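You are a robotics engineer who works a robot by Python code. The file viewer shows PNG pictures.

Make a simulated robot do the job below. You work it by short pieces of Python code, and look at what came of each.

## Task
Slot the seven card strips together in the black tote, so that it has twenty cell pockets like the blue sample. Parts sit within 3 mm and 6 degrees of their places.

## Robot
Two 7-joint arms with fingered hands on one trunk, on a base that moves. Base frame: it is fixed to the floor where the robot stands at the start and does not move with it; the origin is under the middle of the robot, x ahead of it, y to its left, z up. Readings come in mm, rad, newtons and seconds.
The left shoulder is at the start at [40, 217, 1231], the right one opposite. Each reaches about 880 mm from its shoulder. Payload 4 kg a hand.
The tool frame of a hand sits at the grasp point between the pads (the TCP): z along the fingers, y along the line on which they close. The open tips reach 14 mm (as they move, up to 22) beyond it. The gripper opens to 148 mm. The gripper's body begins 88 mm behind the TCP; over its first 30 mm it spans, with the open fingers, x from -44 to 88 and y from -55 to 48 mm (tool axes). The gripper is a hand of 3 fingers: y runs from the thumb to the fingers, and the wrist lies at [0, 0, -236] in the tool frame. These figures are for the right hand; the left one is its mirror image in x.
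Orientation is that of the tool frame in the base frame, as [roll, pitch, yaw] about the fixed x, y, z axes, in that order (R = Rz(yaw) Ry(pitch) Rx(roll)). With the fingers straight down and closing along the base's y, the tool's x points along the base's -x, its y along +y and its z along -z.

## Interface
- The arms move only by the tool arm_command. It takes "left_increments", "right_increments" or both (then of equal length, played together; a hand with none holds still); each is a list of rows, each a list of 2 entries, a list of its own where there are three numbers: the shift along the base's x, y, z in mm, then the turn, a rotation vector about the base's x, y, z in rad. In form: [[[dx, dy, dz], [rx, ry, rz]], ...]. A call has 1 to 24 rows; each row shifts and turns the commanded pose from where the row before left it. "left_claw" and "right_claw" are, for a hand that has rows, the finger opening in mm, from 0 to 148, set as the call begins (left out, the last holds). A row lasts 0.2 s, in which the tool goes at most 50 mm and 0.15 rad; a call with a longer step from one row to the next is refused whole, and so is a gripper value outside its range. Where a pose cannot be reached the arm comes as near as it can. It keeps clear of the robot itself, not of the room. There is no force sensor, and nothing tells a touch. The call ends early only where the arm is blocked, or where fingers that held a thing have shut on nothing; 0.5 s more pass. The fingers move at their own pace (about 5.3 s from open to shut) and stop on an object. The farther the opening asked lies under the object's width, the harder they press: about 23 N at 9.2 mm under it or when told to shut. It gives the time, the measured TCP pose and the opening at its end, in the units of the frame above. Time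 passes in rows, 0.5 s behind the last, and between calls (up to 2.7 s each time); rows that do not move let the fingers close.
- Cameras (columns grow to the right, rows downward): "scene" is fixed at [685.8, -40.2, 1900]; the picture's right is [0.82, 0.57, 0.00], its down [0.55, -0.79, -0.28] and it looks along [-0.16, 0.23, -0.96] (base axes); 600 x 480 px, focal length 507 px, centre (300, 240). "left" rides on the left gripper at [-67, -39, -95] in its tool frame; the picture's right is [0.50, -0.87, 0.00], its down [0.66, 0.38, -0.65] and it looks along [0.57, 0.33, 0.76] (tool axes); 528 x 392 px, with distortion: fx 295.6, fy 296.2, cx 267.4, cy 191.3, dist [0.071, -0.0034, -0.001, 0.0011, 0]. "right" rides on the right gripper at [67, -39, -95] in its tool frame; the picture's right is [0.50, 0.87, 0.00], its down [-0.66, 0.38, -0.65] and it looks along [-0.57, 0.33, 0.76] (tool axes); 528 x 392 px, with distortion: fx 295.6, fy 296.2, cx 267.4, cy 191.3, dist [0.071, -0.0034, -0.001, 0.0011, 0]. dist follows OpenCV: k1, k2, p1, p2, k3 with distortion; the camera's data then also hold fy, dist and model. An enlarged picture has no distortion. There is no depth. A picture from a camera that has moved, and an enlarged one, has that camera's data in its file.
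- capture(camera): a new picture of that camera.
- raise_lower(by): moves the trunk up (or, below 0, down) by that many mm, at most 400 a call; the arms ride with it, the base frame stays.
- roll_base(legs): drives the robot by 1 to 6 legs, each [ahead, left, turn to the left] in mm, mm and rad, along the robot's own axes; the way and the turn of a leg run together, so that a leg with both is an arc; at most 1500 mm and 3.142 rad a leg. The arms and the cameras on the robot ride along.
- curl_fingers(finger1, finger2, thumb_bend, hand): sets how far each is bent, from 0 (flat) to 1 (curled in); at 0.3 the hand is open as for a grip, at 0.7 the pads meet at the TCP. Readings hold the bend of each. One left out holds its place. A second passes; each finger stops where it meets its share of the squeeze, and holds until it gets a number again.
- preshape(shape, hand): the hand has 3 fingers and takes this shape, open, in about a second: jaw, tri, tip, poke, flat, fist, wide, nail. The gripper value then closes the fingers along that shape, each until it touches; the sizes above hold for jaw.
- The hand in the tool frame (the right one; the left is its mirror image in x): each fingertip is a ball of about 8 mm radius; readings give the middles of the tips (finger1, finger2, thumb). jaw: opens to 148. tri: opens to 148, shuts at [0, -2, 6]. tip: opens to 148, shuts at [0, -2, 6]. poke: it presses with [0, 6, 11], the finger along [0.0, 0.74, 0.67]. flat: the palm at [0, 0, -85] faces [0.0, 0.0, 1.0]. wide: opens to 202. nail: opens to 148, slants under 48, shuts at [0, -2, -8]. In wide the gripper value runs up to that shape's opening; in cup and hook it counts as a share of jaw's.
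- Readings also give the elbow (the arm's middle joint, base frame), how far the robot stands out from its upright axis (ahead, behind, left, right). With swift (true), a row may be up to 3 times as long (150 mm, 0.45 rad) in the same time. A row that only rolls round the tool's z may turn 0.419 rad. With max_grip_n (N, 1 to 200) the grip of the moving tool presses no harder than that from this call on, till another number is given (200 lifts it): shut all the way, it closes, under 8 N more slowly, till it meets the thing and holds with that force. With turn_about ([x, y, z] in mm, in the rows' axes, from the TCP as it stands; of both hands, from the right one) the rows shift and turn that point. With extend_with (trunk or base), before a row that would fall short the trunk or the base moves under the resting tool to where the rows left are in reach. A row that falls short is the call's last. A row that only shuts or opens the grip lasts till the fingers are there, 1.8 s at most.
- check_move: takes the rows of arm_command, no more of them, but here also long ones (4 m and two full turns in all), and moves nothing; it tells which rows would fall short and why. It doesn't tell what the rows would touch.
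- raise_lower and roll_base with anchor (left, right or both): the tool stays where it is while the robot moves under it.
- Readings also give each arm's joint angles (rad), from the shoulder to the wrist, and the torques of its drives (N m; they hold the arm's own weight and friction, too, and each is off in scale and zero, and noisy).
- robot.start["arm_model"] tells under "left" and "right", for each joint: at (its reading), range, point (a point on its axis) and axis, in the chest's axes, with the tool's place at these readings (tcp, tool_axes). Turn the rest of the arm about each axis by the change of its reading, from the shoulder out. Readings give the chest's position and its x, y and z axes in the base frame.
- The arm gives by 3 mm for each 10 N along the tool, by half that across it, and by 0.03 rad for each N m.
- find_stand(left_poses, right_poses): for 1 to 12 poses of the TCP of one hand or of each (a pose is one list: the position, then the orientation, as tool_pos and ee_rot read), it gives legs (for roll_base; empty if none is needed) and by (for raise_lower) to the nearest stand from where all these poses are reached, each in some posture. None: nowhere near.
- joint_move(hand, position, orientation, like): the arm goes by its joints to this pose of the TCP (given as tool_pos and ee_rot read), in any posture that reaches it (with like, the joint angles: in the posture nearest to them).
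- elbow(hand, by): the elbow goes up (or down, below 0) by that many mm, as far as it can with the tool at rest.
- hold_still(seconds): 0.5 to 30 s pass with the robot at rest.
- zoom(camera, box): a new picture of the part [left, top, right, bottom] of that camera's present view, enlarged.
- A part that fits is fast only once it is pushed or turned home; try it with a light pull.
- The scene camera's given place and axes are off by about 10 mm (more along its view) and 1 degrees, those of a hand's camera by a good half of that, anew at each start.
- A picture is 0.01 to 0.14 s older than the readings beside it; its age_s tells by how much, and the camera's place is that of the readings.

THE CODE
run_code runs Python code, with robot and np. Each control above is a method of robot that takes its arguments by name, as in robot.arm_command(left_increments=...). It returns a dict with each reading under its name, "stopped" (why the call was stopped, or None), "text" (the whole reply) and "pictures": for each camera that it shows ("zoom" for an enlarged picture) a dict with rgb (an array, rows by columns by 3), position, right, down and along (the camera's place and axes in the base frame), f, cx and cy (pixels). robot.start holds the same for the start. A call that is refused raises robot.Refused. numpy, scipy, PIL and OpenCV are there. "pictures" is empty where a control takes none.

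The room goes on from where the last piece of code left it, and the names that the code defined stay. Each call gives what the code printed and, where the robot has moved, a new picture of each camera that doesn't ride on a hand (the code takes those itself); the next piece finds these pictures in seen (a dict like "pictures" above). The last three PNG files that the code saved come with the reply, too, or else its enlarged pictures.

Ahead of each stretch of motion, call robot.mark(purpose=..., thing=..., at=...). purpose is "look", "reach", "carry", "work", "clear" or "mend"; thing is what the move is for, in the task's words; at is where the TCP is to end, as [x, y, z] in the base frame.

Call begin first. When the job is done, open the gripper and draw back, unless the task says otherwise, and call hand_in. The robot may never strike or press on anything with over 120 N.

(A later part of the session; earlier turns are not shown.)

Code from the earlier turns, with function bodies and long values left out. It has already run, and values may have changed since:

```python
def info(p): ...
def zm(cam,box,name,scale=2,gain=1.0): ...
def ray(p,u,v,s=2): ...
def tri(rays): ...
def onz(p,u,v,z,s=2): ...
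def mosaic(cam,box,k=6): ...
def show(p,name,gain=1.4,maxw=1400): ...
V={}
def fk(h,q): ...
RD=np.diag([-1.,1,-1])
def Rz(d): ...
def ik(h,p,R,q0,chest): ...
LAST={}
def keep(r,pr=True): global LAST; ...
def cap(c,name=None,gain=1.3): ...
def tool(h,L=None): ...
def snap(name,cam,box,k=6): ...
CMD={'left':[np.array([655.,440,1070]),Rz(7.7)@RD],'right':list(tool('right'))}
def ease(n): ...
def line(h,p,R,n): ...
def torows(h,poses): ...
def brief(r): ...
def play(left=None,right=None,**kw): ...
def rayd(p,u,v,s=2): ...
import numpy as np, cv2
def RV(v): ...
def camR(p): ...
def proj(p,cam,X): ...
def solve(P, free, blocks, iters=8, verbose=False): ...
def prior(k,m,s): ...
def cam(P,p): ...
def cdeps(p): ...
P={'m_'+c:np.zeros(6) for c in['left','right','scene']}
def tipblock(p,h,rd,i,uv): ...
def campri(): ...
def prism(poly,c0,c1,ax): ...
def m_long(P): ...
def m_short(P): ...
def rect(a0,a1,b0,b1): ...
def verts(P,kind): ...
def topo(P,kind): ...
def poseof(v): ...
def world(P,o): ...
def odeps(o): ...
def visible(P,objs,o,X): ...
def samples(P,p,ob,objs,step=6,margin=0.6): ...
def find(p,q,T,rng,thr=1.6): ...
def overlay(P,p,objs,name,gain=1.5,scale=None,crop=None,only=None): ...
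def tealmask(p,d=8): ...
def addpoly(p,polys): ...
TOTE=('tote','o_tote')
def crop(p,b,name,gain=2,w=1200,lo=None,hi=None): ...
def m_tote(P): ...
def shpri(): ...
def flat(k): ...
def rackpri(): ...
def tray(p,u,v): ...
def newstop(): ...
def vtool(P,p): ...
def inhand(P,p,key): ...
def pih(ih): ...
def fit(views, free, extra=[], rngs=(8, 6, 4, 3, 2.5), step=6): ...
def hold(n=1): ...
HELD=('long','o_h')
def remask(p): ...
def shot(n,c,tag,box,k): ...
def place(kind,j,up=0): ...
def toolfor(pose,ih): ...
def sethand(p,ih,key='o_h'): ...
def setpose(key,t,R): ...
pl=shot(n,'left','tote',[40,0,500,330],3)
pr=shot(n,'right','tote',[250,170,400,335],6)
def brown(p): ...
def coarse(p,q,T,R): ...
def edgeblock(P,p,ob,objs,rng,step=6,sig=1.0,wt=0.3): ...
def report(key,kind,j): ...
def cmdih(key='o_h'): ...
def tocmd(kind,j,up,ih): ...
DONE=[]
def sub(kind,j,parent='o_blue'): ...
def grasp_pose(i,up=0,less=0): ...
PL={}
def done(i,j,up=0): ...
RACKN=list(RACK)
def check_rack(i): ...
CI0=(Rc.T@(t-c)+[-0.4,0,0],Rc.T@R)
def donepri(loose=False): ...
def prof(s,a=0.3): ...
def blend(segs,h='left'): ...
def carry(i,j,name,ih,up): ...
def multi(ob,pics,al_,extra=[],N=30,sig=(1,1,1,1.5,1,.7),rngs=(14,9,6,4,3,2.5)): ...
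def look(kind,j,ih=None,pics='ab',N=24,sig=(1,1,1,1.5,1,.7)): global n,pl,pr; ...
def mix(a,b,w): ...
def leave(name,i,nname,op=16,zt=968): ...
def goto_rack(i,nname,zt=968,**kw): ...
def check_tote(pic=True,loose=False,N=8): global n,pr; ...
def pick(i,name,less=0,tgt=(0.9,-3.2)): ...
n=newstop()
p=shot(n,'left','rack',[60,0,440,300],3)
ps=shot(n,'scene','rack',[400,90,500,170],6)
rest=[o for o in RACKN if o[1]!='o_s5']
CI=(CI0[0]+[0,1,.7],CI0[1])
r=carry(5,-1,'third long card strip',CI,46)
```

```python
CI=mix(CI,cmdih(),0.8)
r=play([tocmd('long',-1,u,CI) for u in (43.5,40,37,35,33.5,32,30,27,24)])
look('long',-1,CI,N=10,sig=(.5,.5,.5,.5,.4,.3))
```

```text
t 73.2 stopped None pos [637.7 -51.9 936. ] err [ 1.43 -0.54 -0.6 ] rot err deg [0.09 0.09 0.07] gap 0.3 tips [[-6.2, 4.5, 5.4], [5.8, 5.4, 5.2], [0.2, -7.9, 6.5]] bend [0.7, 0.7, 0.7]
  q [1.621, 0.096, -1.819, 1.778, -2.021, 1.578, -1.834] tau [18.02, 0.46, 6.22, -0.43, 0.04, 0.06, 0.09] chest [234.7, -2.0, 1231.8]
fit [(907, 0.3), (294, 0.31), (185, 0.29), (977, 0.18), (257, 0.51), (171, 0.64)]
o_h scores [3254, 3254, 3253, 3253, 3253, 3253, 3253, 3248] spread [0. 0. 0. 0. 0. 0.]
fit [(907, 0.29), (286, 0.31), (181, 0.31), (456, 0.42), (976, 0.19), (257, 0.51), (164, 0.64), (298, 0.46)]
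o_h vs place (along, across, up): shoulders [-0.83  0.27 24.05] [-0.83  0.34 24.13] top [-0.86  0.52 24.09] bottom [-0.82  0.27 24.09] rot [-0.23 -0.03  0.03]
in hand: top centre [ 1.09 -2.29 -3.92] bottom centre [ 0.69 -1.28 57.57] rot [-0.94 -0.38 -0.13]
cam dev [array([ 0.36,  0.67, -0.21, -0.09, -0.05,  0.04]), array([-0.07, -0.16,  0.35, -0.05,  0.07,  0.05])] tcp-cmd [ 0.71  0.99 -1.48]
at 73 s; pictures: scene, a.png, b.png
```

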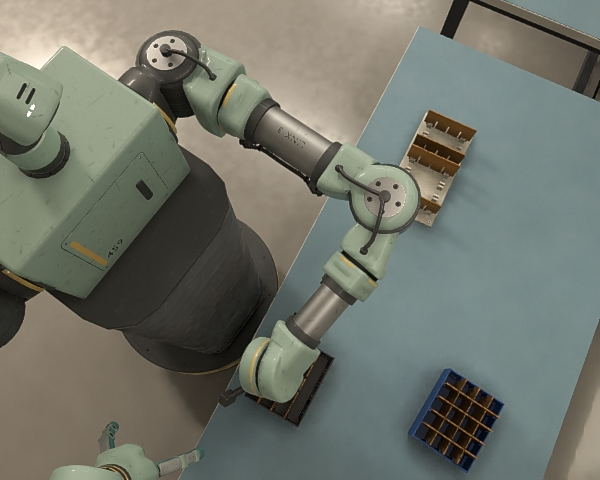

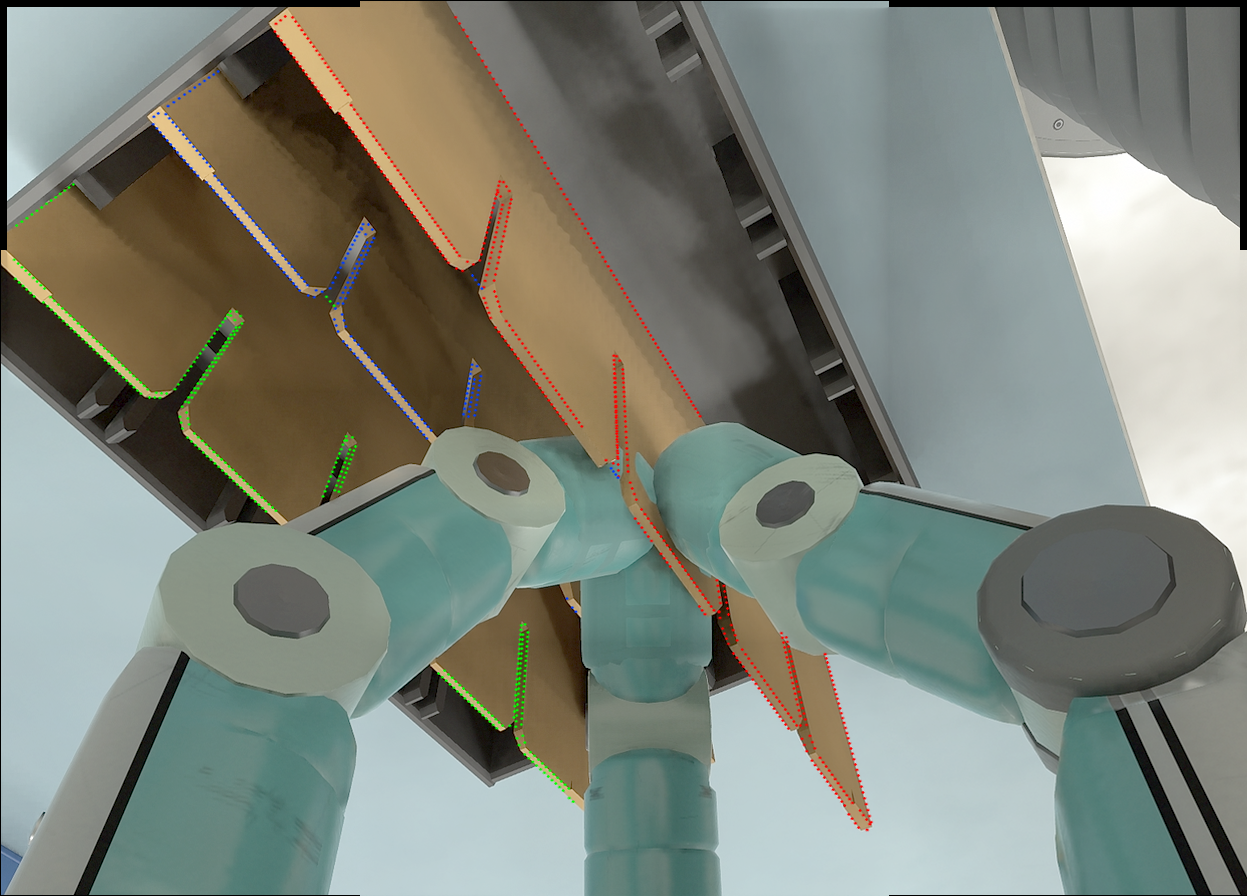

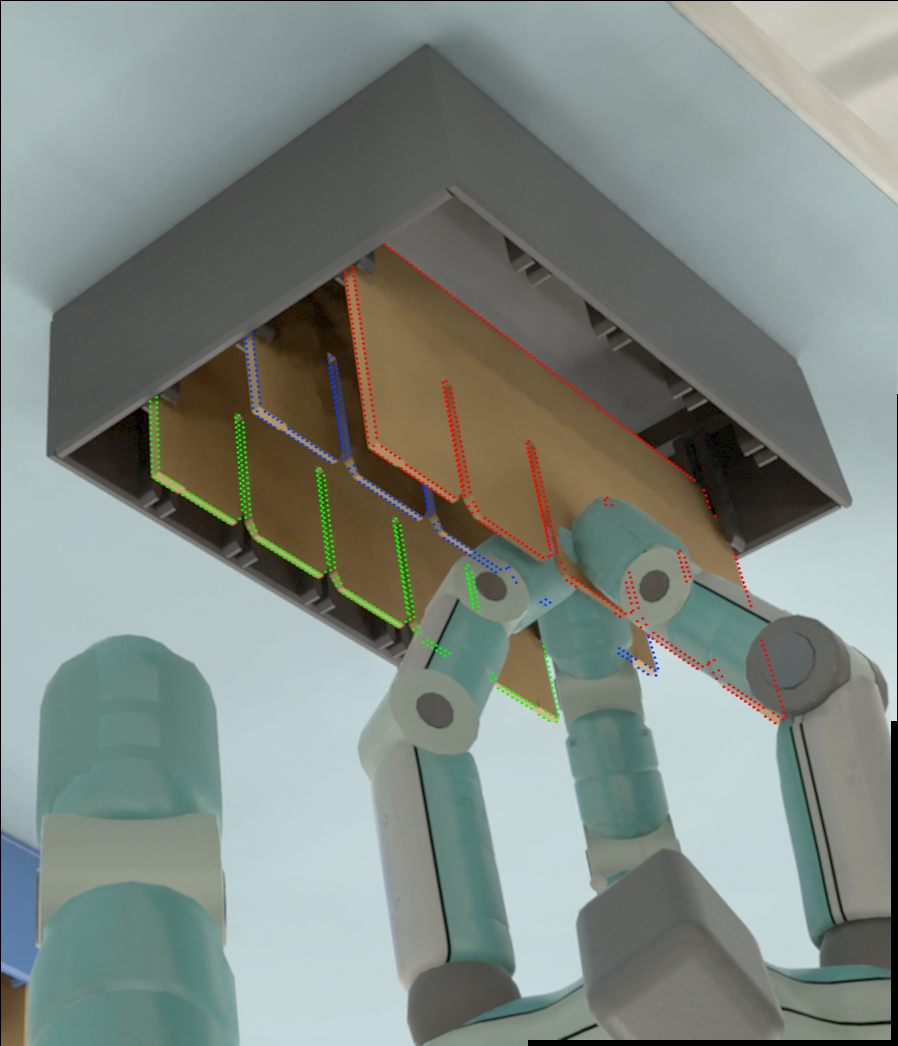

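```python
CI=mix(CI,cmdih(),0.6)
r=play([tocmd('long',-1,u,CI) for u in (21,17,12,7,3.5,1.2,0)])
look('long',-1,CI,N=8,sig=(.5,.5,.5,.5,.4,.3),pics='')
upnow=P['o_h'][2]-place('long',-1)[0][2]
if upnow<1.5:
    leave('third long card strip',0,'first short card strip',op=17)
    done(5,-1);check_tote(loose=True);check_rack(0)
```

```text
t 75.0 stopped None pos [636.  -52.5 912.3] err [-0.02 -0.6  -0.25] rot err deg [0.07 0.16 0.09] gap 0.3 tips [[-6.2, 4.5, 5.4], [5.8, 5.4, 5.2], [0.2, -7.9, 6.5]] bend [0.7, 0.7, 0.7]
  q [1.573, 0.089, -1.836, 1.763, -2.065, 1.564, -1.824] tau [18.06, -0.35, 5.99, 0.02, -0.03, -0.03, 0.09] chest [234.5, -2.2, 1229.9]
fit [(981, 0.33), (250, 0.4), (292, 0.44), (896, 0.18), (235, 0.53), (192, 0.54)]
o_h scores [2978, 2978, 2978, 2977, 2976, 2976, 2976, 2974] spread [0. 0. 0. 0. 0. 0.]
fit [(980, 0.32), (250, 0.4), (280, 0.43), (445, 0.38), (890, 0.17), (235, 0.54), (191, 0.53), (270, 0.35)]
o_h vs place (along, across, up): shoulders [-0.58 -0.11  0.96] [-0.58  0.36 -0.29] top [-0.1  -0.25  0.33] bottom [-0.65  0.18  0.34] rot [0.4  0.51 0.19]
in hand: top centre [ 1.19 -2.43 -3.93] bottom centre [ 1.37 -0.81 57.55] rot [-1.51  0.16 -0.32]
cam dev [array([ 1.31,  0.24,  0.28, -0.05,  0.04,  0.02]), array([-0.37,  0.06,  0.21, -0.04,  0.08,  0.  ])] tcp-cmd [ 0.43  0.61 -1.2 ]
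t 76.5 stopped None pos [635.8 -52.4 912.1] err [-0.22 -0.5  -0.45] rot err deg [0.06 0.22 0.09] gap 16.5 tips [[-13.8, 8.9, 5.7], [14.5, 7.7, 6.6], [-0.1, -17.4, 5.8]] bend [0.66, 0.66, 0.66]
  q [1.573, 0.089, -1.836, 1.763, -2.065, 1.564, -1.824] tau [18.83, -0.08, 6.01, -0.49, 0.04, 0.06, 0.06] chest [234.5, -2.2, 1229.9]
t 82.3 stopped None pos [668.6 399.7 947. ] err [ 0.62 -0.37 -0.73] rot err deg [ 0.1  -0.04 -0.2 ] gap 16.7 tips [[-13.8, 8.9, 5.7], [14.5, 7.7, 6.6], [-0.1, -17.4, 5.8]] bend [0.66, 0.65, 0.66]
  q [1.649, 1.183, -1.831, 1.874, -2.131, 1.681, -1.25] tau [12.19, -1.58, 6.38, -0.23, -0.01, 0.0, 0.08] chest [233.6, -1.0, 1231.7]
fit [(1545, 0.14)]
fit [(1081, 0.18)]
tote [662.1  -47.65 851.21  -0.     0.     5.76]
d_1 scores [2717, 2717, 2717, 2717, 2717, 2717, 2717, 2717] spread [0. 0. 0. 0. 0. 0.]
d_1 vs place (along, across, up): shoulders [0.18 0.03 0.2 ] [0.18 0.13 0.36] top [ 0.12 -0.05  0.28] bottom [0.19 0.1  0.28] rot [ 0.14 -0.07  0.04]
d_2 scores [2504, 2504, 2504, 2504, 2504, 2247, 1905, 1786] spread [0. 0. 0. 0. 0. 0.]
d_2 vs place (along, across, up): shoulders [-0.06  0.29  0.34] [-0.06  0.55  0.24] top [-0.02 -1.    0.27] bottom [-0.07  0.63  0.29] rot [1.52 0.04 0.1 ]
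d_5 scores [2529, 2529, 2529, 2529, 2529, 2529, 2529, 2528] spread [0. 0. 0. 0. 0. 0.]
d_5 vs place (along, across, up): shoulders [-0.17  0.2   0.26] [-0.17  0.33  0.29] top [-0.18 -1.01  0.26] bottom [-0.17  0.46  0.28] rot [ 1.37 -0.01  0.05]
fit [(260, 0.21), (206, 0.26), (116, 0.33), (54, 0.21)]
fit [(256, 0.19), (159, 0.22)]
strip change [ 0.    0.16  0.    0.16  0.   -0.  ] tcp-cmd [ 1.02  0.26 -2.01] ref [ 0.53  0.99 -0.89]
in hand: top centre [ 1.41 -2.26 25.49] bottom centre [ 1.53 -1.95 86.99] rot [-0.29  0.11 -0.18]
at 82 s; pictures: scene, b.png, c.png, a.png
```

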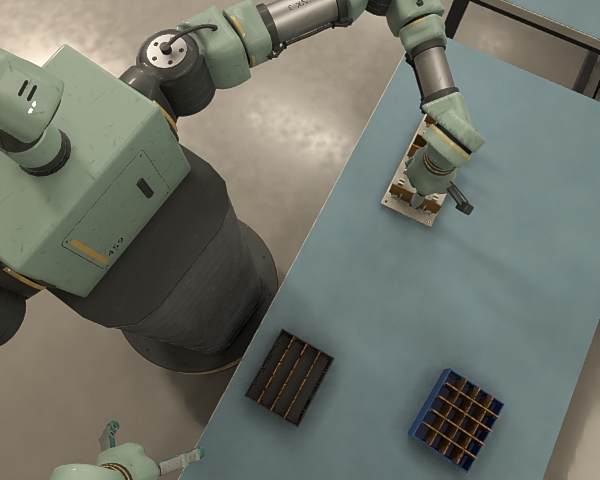

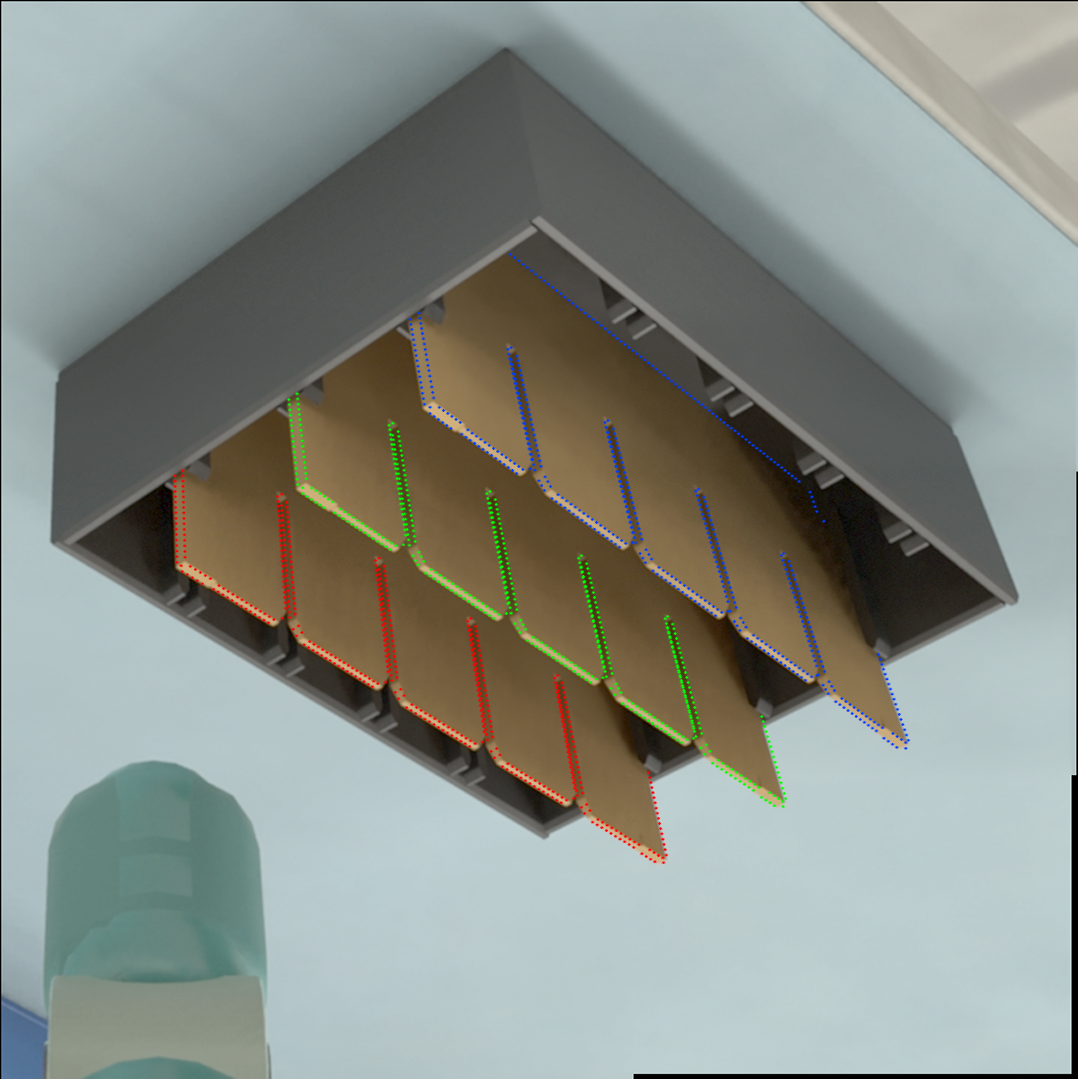

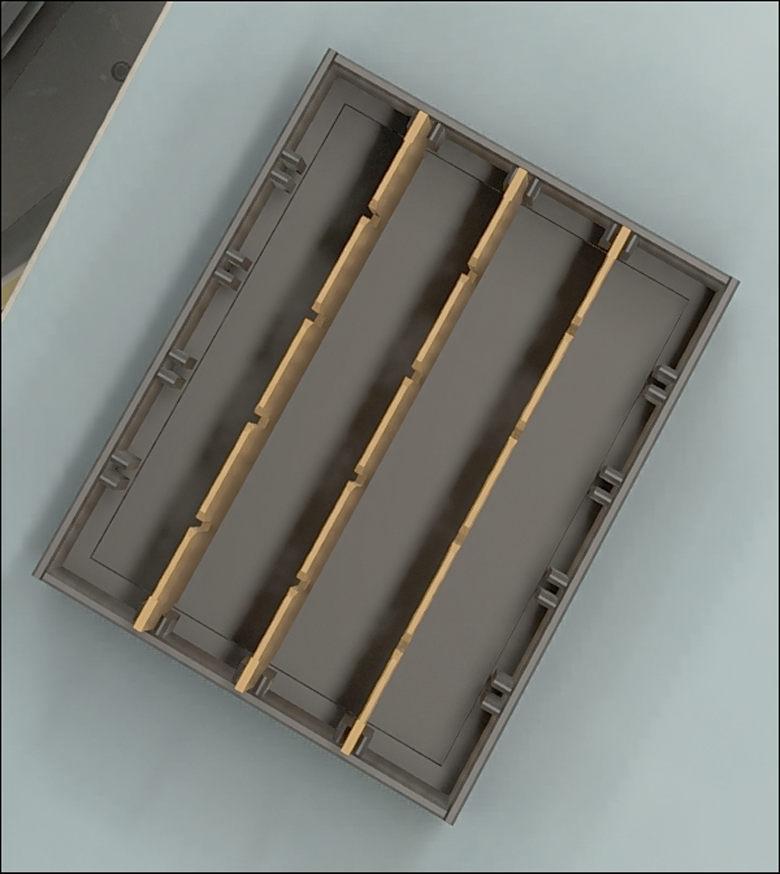

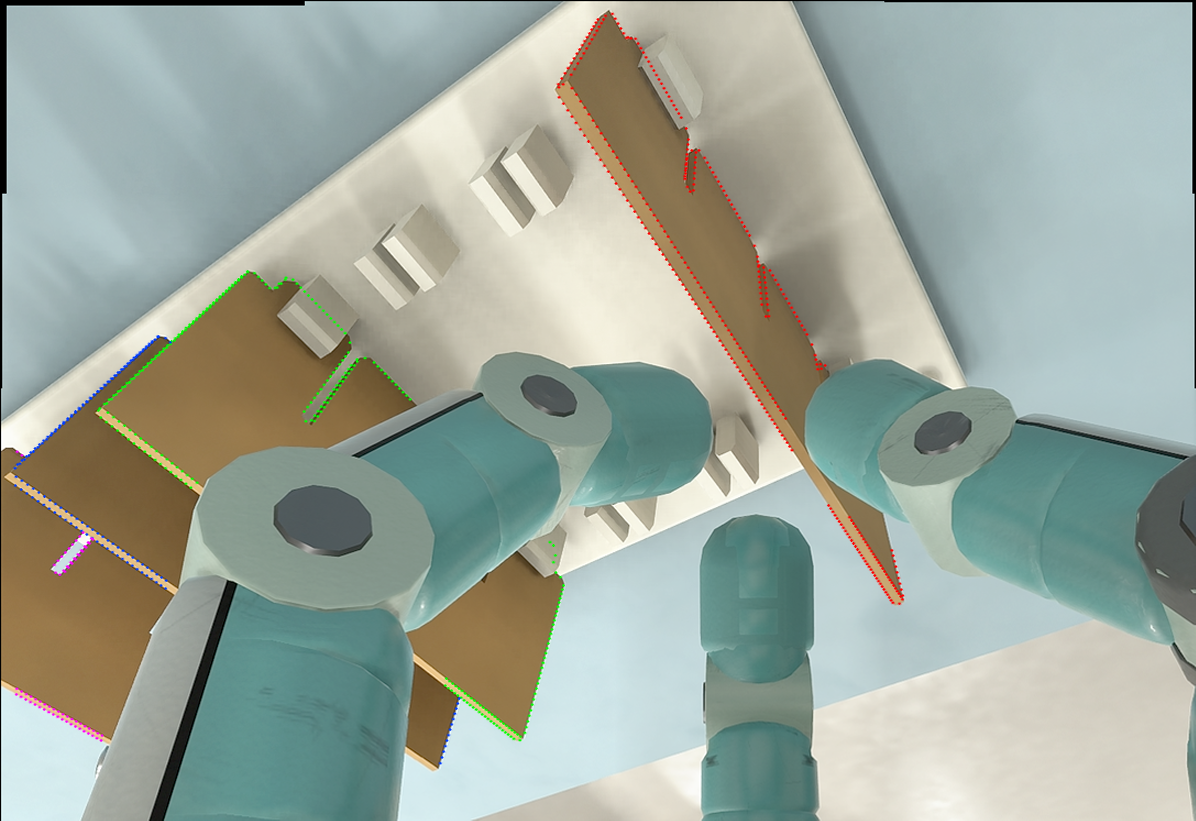

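```python
def look(kind,j,ih=None,pics='ab',N=24,sig=(1,1,1,1.5,1,.7)):
    global pl,pr,n
    n=newstop()
    pl=shot(n,'left','tote',[60,0,480,300],3);pr=shot(n,'right','tote',[250,170,400,375],6)
    H=[(kind,'o_h')];fx=[TOTE]+DONE;al_=fx+H;es=['e_l%d'%n,'e_r%d'%n]
    c,Rc=CMD['left'];setpose('o_h',c+Rc@ih[0],Rc@ih[1])
    fit([(pl,fx,al_),(pr,fx,al_)],es,rngs=(-12,5,4,3))
    multi(H[0],[pl,pr],al_,N=N,sig=sig)
    fit([(pl,al_,al_),(pr,al_,al_)],es+['o_h'],rngs=(3,2.5))
    report('o_h',kind,j);pih(inhand(P,pl,'o_h'))
    print('cam dev',[P[e] for e in es],'tcp-cmd',vtool(P,pl)[0]-CMD['left'][0])
    for q,nm in[(pl,'a'),(pr,'b')]:
        if nm in pics: overlay(P,q,al_,nm,gain=1.8,only=(H+DONE),scale=1.0)
Rt=Rz(5.7)@RD
CS0=(np.array([0.9,-1.6,58.3])+Rt.T@[0.5,0.6,-1.2],RV([-1,0,0])@RD)
r=pick(0,'first short card strip',less=2.5)
if r['stopped'] is None:
    CI=CS0
    r=carry(0,1.5,'first short card strip',CI,69)
    look('short',1.5,CI,N=30)
```

```text
t 83.9 stopped None pos [669.3 401.3 921.2] err [ 1.91 -0.26  0.93] rot err deg [-0.17 -0.08 -0.2 ] gap 16.7 tips [[-13.8, 8.9, 5.7], [14.5, 7.7, 6.6], [-0.1, -17.4, 5.8]] bend [0.66, 0.65, 0.66]
  q [1.583, 1.176, -1.833, 1.855, -2.14, 1.609, -1.222] tau [12.68, -0.2, 6.23, 0.01, -0.1, -0.06, 0.13] chest [233.6, -1.0, 1231.7]
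t 85.7 stopped None pos [669.3 401.2 921. ] err [ 1.91 -0.36  0.73] rot err deg [-0.17 -0.08 -0.2 ] gap 3.0 tips [[-5.1, 4.5, 5.1], [6.2, 3.9, 4.8], [0.0, -9.1, 5.5]] bend [0.71, 0.71, 0.69]
  q [1.583, 1.178, -1.833, 1.855, -2.14, 1.607, -1.222] tau [12.91, -0.35, 6.47, -0.62, -0.05, 0.03, 0.04] chest [233.6, -1.0, 1231.7]
t 91.6 stopped None pos [659.7  -3.  981. ] err [ 1.68  0.75 -0.98] rot err deg [-0.25  0.09  0.23] gap 3.0 tips [[-5.1, 4.5, 5.1], [6.2, 3.9, 4.8], [0.0, -9.1, 5.5]] bend [0.71, 0.71, 0.69]
  q [1.593, 0.265, -1.634, 1.857, -2.131, 1.796, -0.431] tau [19.4, 0.29, 6.51, -0.27, 0.03, -0.05, -0.07] chest [235.4, -2.1, 1230.6]
fit [(505, 0.4), (179, 0.43), (384, 0.39), (281, 0.39), (969, 0.17), (291, 0.57), (303, 0.32), (347, 0.33)]
o_h scores [3796, 3795, 3785, 3785, 3785, 3785, 3784, 3784] spread [0.02 0.03 0.   0.04 0.01 0.  ]
fit [(508, 0.41), (181, 0.42), (388, 0.41), (285, 0.41), (354, 0.26), (977, 0.17), (294, 0.55), (302, 0.33), (348, 0.35), (367, 0.37)]
o_h vs place (along, across, up): shoulders [ 0.76  1.36 67.3 ] [ 0.74  1.33 69.45] top [-0.28  0.88 68.36] bottom [ 0.91  1.41 68.38] rot [ 0.5  -1.11 -0.01]
in hand: top centre [ 1.77 -2.86 -2.86] bottom centre [ 0.36 -1.07 58.6 ] rot [-1.67 -1.31  0.18]
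cam dev [array([-0.15, -0.57,  0.27,  0.01,  0.1 , -0.17]), array([-0.01,  0.29, -0.01, -0.02, -0.08, -0.02])] tcp-cmd [ 0.96  1.7  -1.53]
at 92 s; pictures: scene, a.png, b.png
```

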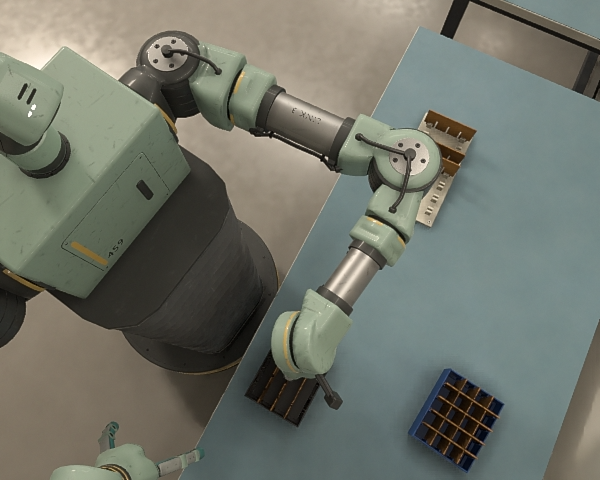

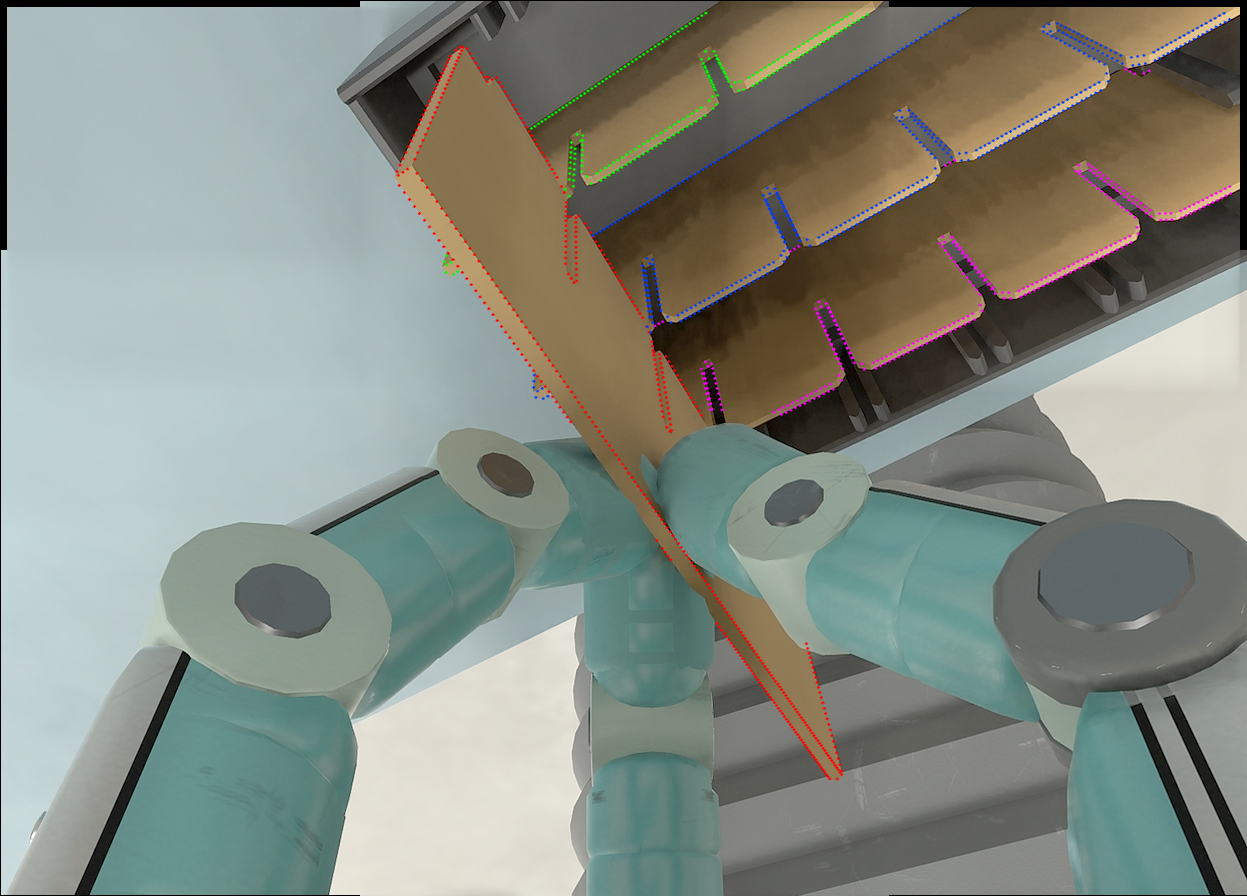

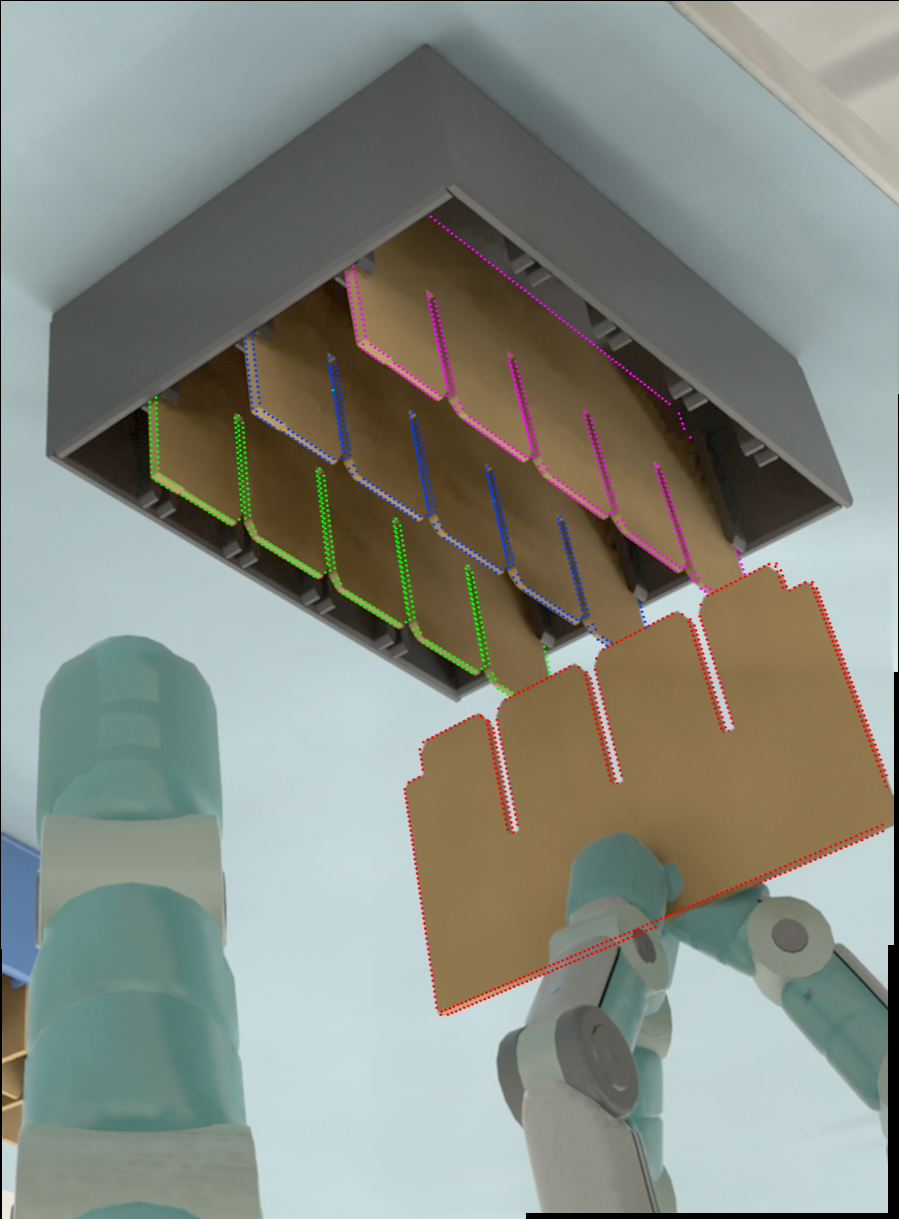

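```python
def tocmd(kind,j,up,ih,off=(0,0)):
    t,R=place(kind,j,up);return toolfor((t+R@[off[0],off[1],0],R),ih)
CI=mix(CI,cmdih(),0.9)
r=play([tocmd('short',1.5,u,CI,(o,0)) for u,o in ((67,-.4),(64.5,-.5),(62,-.5),(59.5,-.5),(56,-.5),(51,-.4),(45,-.3),(40,-.2),(37.5,-.1))])
look('short',1.5,CI,N=10,sig=(.5,.5,.5,.5,.4,.3))
```

```text
t 93.8 stopped None pos [659.1  -5.2 951.9] err [ 0.87 -0.66  0.87] rot err deg [-0.22  0.24  0.17] gap 3.0 tips [[-5.1, 4.5, 5.1], [6.2, 3.9, 4.8], [0.0, -9.1, 5.5]] bend [0.71, 0.71, 0.69]
  q [1.534, 0.262, -1.66, 1.833, -2.157, 1.749, -0.428] tau [18.28, -0.61, 6.33, -0.66, -0.07, -0.14, 0.08] chest [235.5, -2.2, 1230.6]
fit [(633, 0.38), (256, 1.3), (399, 1.2), (267, 1.22), (808, 0.21), (307, 0.71), (244, 0.85), (303, 0.62)]
o_h scores [2741, 2741, 2741, 2741, 2741, 2740, 2738, 2738] spread [0. 0. 0. 0. 0. 0.]
fit [(623, 0.35), (249, 1.22), (369, 1.24), (267, 1.17), (330, 0.25), (806, 0.21), (308, 0.7), (231, 0.87), (289, 0.61), (278, 0.42)]
o_h vs place (along, across, up): shoulders [-0.12 -0.71 37.65] [-0.12 -1.   37.82] top [-0.2  -0.84 37.74] bottom [-0.1  -0.86 37.74] rot [-0.02 -0.09 -0.15]
in hand: top centre [ 1.8  -2.88 -2.95] bottom centre [ 0.36 -1.01 58.5 ] rot [-1.74 -1.34  0.2 ]
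cam dev [array([-0.93, -0.28,  0.21, -0.16,  0.03, -0.25]), array([-0.8 ,  0.43, -0.28, -0.01, -0.15, -0.08])] tcp-cmd [ 0.99  0.76 -1.37]
at 94 s; pictures: scene, a.png, b.png
```

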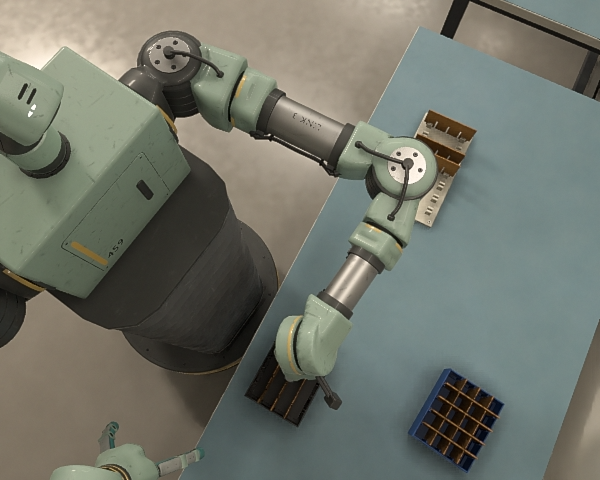

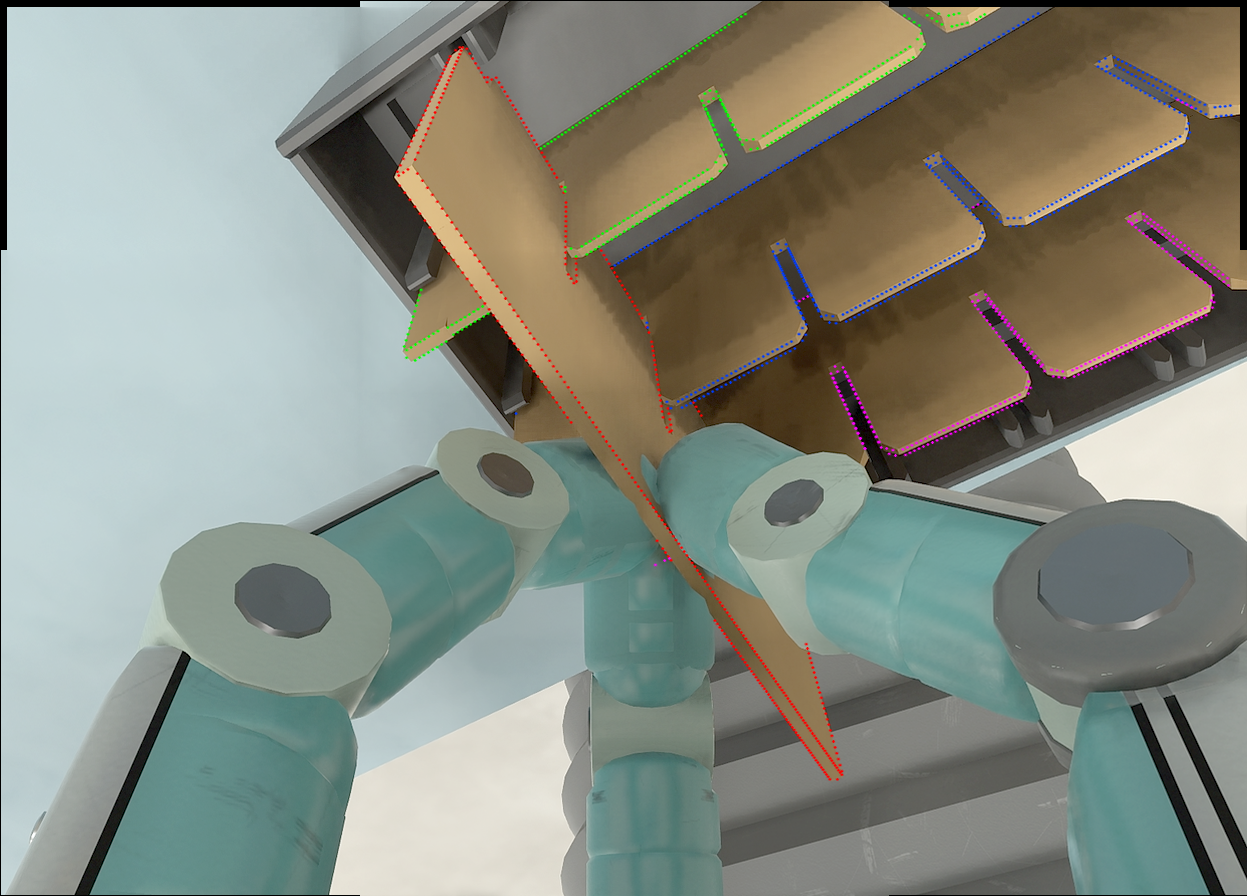

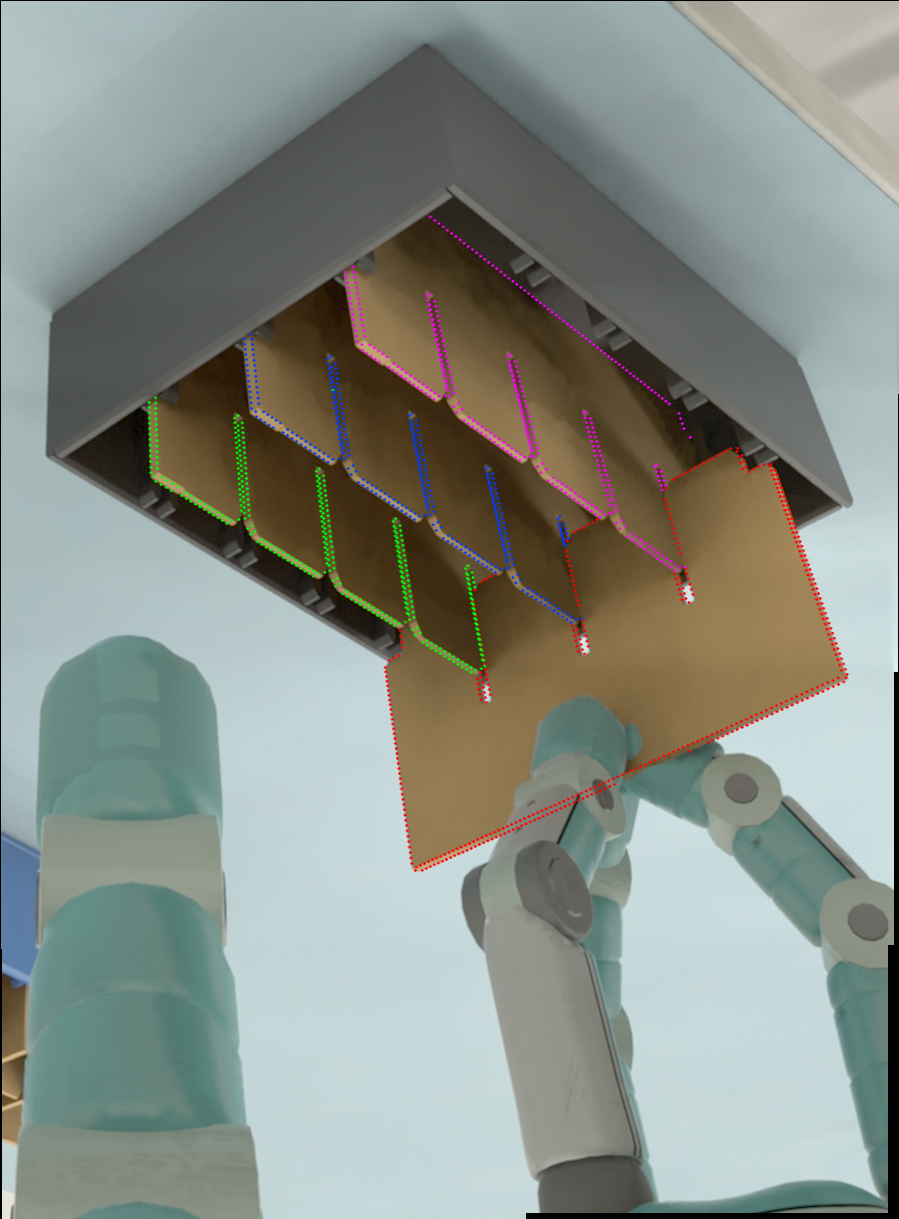

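```python
def refit(kind,j):
    al_=[TOTE]+DONE+[(kind,'o_h')];es=['e_l%d'%n,'e_r%d'%n]
    fit([(pl,al_,al_),(pr,al_,al_)],es+['o_h']+[o[1] for o in DONE],donepri(),rngs=(5,4,3,2.5))
    for o in DONE: report(o[1],o[0],PL[o[1]])
    report('o_h',kind,j);pih(inhand(P,pl,'o_h'))
    tp,tR=vtool(P,pl);tipz=min((tp+tR@np.array(t))[2] for t in LAST['left_fingertips'])-8
    print('cam dev',[P[e] for e in es],'tcp-cmd',tp-CMD['left'][0],'tips over long strips',tipz-place('long',0,62)[0][2])
def look(kind,j,ih=None,pics='ab',N=24,sig=(1,1,1,1.5,1,.7)):
    global pl,pr,n
    n=newstop()
    pl=shot(n,'left','tote',[30,0,480,300],3);pr=shot(n,'right','tote',[250,170,400,375],6)
    H=[(kind,'o_h')];fx=[TOTE]+DONE;al_=fx+H;es=['e_l%d'%n,'e_r%d'%n]
    c,Rc=CMD['left'];setpose('o_h',c+Rc@ih[0],Rc@ih[1])
    fit([(pl,fx,al_),(pr,fx,al_)],es,rngs=(-12,5,4,3))
    multi(H[0],[pl,pr],al_,N=N,sig=sig)
    refit(kind,j)
    for q,nm in[(pl,'a'),(pr,'b')]:
        if nm in pics: overlay(P,q,al_,nm,gain=1.8,only=(H+DONE),scale=1.0)
refit('short',1.5)
CI=mix(CI,cmdih(),0.9)
r=play([tocmd('short',1.5,u,CI) for u in (36.5,35,33.5,32,30.5,29,27,24,21,19)])
look('short',1.5,CI,N=10,sig=(.5,.5,1,.5,.4,.3))
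```

```text
fit [(640, 0.31), (254, 0.33), (400, 0.28), (267, 0.39), (329, 0.22), (807, 0.16), (306, 0.65), (242, 0.45), (297, 0.45), (285, 0.36)]
d_1 vs place (along, across, up): shoulders [0.21 0.36 0.35] [0.21 0.43 0.35] top [ 0.21 -0.15  0.35] bottom [0.22 0.48 0.35] rot [ 0.58 -0.    0.03]
d_2 vs place (along, across, up): shoulders [0.31 0.45 0.35] [0.31 0.49 0.34] top [ 0.32 -0.56  0.34] bottom [0.31 0.63 0.35] rot [1.11 0.   0.02]
d_5 vs place (along, across, up): shoulders [ 0.24 -0.07  0.35] [0.24 0.02 0.34] top [ 0.24 -0.6   0.34] bottom [0.23 0.06 0.35] rot [0.62 0.   0.04]
o_h vs place (along, across, up): shoulders [-0.19 -1.18 38.  ] [-0.19 -1.08 37.88] top [-0.13 -1.21 37.94] bottom [-0.2  -1.12 37.94] rot [0.09 0.06 0.05]
in hand: top centre [ 1.79 -2.81 -2.72] bottom centre [ 0.5  -0.96 58.74] rot [-1.72 -1.19  0.16]
cam dev [array([-0.74, -0.71,  0.58, -0.03,  0.04, -0.09]), array([ 0.16,  0.3 ,  0.13, -0.03, -0.04, -0.01])] tcp-cmd [ 1.08  0.35 -0.92] tips over long strips 21.264718046805456
t 96.1 stopped None pos [658.1  -4.  932. ] err [-0.15 -0.56 -0.13] rot err deg [-0.14  0.3   0.22] gap 3.0 tips [[-5.1, 4.5, 5.1], [6.2, 3.9, 4.8], [0.0, -9.1, 5.5]] bend [0.71, 0.71, 0.69]
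  q [1.491, 0.264, -1.665, 1.826, -2.197, 1.742, -0.428] tau [18.28, -0.14, 6.71, 0.0, -0.11, 0.03, 0.0] chest [235.5, -2.2, 1230.3]
fit [(598, 0.34), (292, 2.28), (394, 0.72), (186, 0.26), (764, 0.48), (286, 1.41), (238, 0.56), (270, 0.48)]
o_h scores [2225, 2208, 2208, 2208, 2208, 2207, 2207, 2207] spread [0.   0.04 0.01 0.04 0.   0.  ]
fit [(591, 0.33), (358, 0.34), (391, 0.37), (186, 0.35), (290, 0.18), (759, 0.16), (284, 0.57), (231, 0.49), (270, 0.39), (197, 0.26)]
d_1 vs place (along, across, up): shoulders [0.24 0.31 0.34] [0.24 0.19 0.35] top [ 0.23 -0.86  0.34] bottom [0.24 0.42 0.35] rot [ 1.19 -0.   -0.05]
d_2 vs place (along, across, up): shoulders [0.2  0.63 0.35] [0.2  0.59 0.34] top [ 0.2  -0.88  0.32] bottom [0.2  0.83 0.35] rot [ 1.59  0.   -0.02]
d_5 vs place (along, across, up): shoulders [ 0.19 -0.16  0.35] [ 0.19 -0.14  0.34] top [ 0.19 -0.91  0.34] bottom [ 0.19 -0.04  0.35] rot [0.81 0.   0.01]
o_h vs place (along, across, up): shoulders [-0.41  0.   18.58] [-0.41 -0.06 18.78] top [-0.5  -0.07 18.68] bottom [-0.39 -0.02 18.68] rot [ 0.05 -0.1  -0.03]
in hand: top centre [ 1.79 -2.79 -2.66] bottom centre [ 0.39 -0.99 58.8 ] rot [-1.68 -1.3   0.18]
cam dev [array([-0.23, -0.22,  0.44, -0.05,  0.08, -0.1 ]), array([ 0.14,  0.41, -0.01, -0.02, -0.06, -0.02])] tcp-cmd [ 0.59  0.33 -1.22] tips over long strips 2.073702643726847
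at 96 s; pictures: scene, a.png, b.png
```

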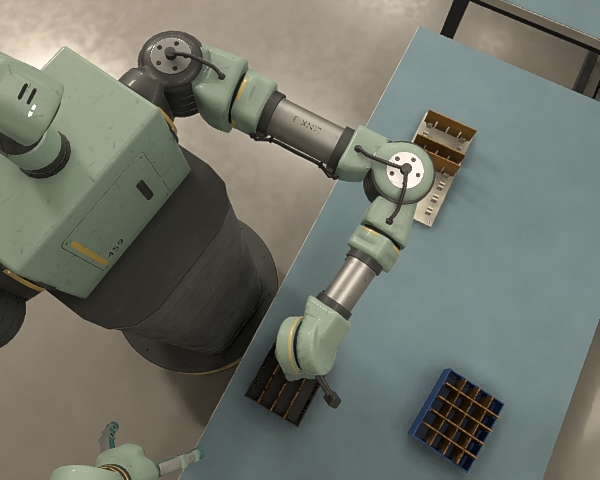

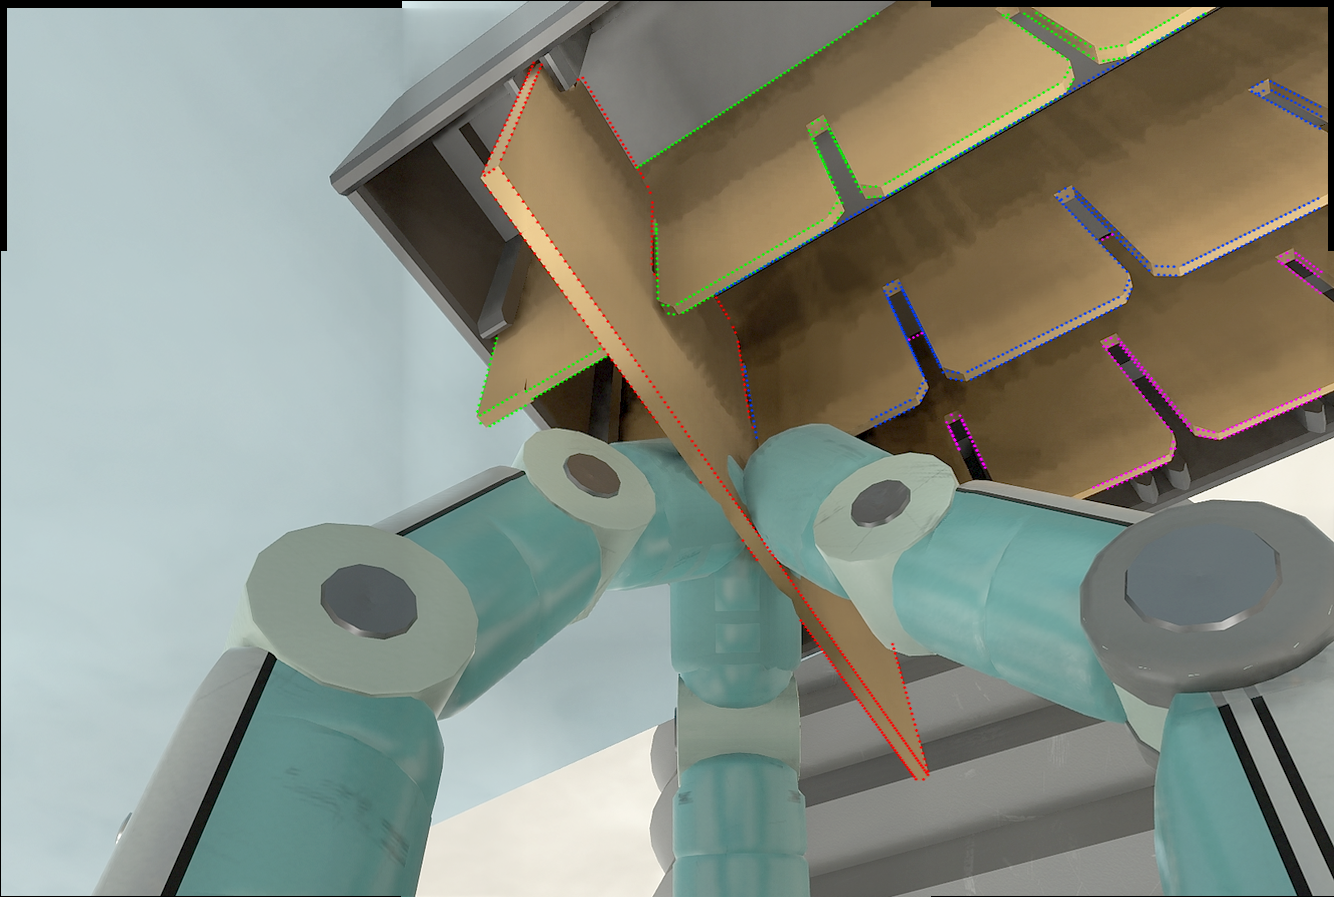

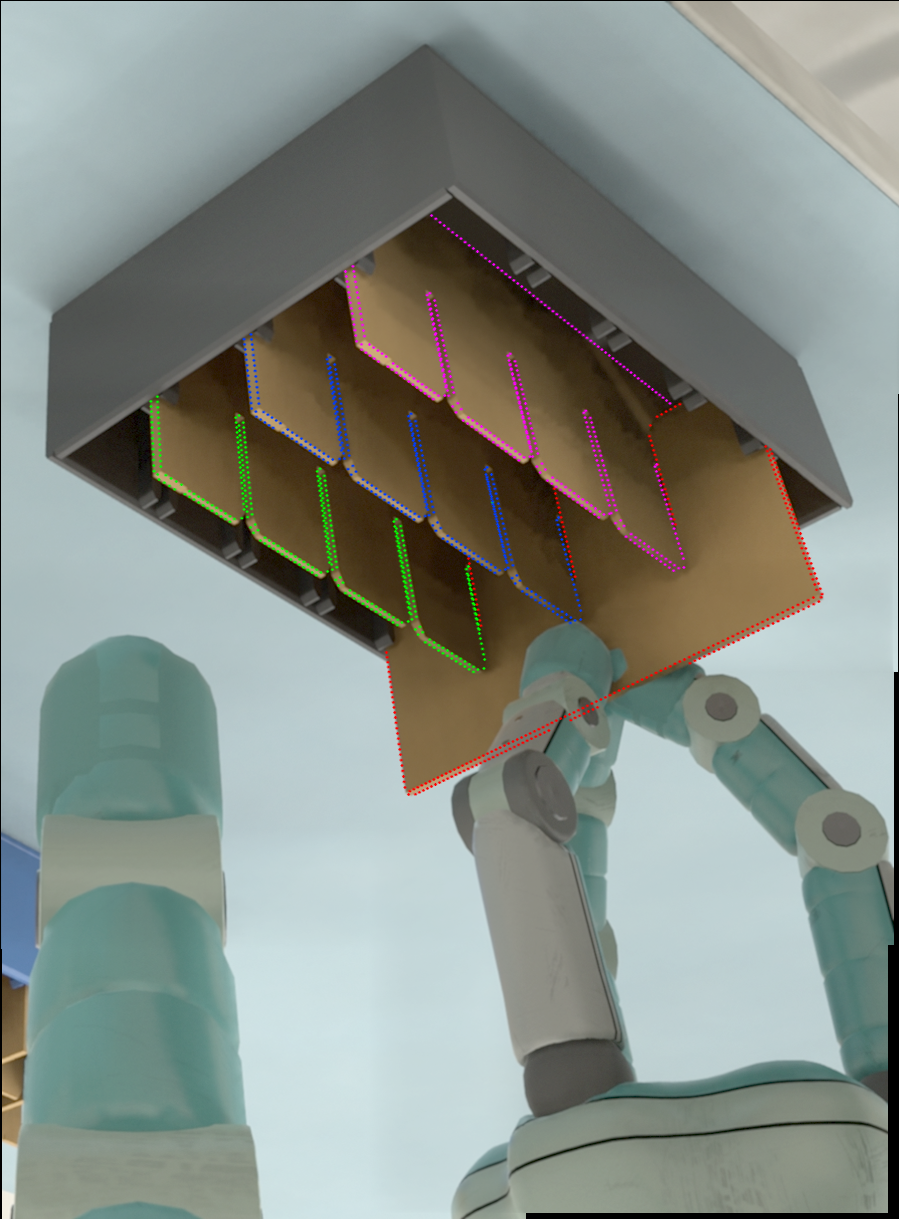

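```python
c0,R0=CMD['left']
robot.mark(purpose='clear',thing='first short card strip',at=[c0[0],c0[1],968])
r=play(hold(1),left_claw=17)
n=newstop();pl=shot(n,'left','tote',[30,0,480,300],3);pr=shot(n,'right','tote',[250,170,400,375],6)
setpose('o_h',*place('short',1.5,.35));H=('short','o_h');al_=[TOTE]+DONE+[H]
fit([(pl,al_[:-1],al_),(pr,al_[:-1],al_)],['e_l%d'%n,'e_r%d'%n],rngs=(-12,5,4,3))
for q,nm in[(pl,'a'),(pr,'b')]: overlay(P,q,al_,nm,gain=1.8,only=[H],scale=1.0)
```

```text
t 97.4 stopped None pos [658.2  -4.  932. ] err [-0.05 -0.56 -0.13] rot err deg [-0.14  0.3   0.22] gap 16.7 tips [[-14.1, 8.9, 5.9], [14.2, 8.6, 6.8], [0.0, -16.1, 6.6]] bend [0.66, 0.66, 0.66]
  q [1.489, 0.264, -1.665, 1.826, -2.199, 1.742, -0.428] tau [18.83, -0.12, 6.52, -0.08, 0.03, 0.0, 0.07] chest [235.5, -2.2, 1230.4]
fit [(528, 0.33), (304, 0.26), (262, 0.71), (111, 1.65), (807, 1.17), (267, 1.47), (257, 0.71), (288, 1.17)]
at 97 s; pictures: scene, a.png, b.png
```

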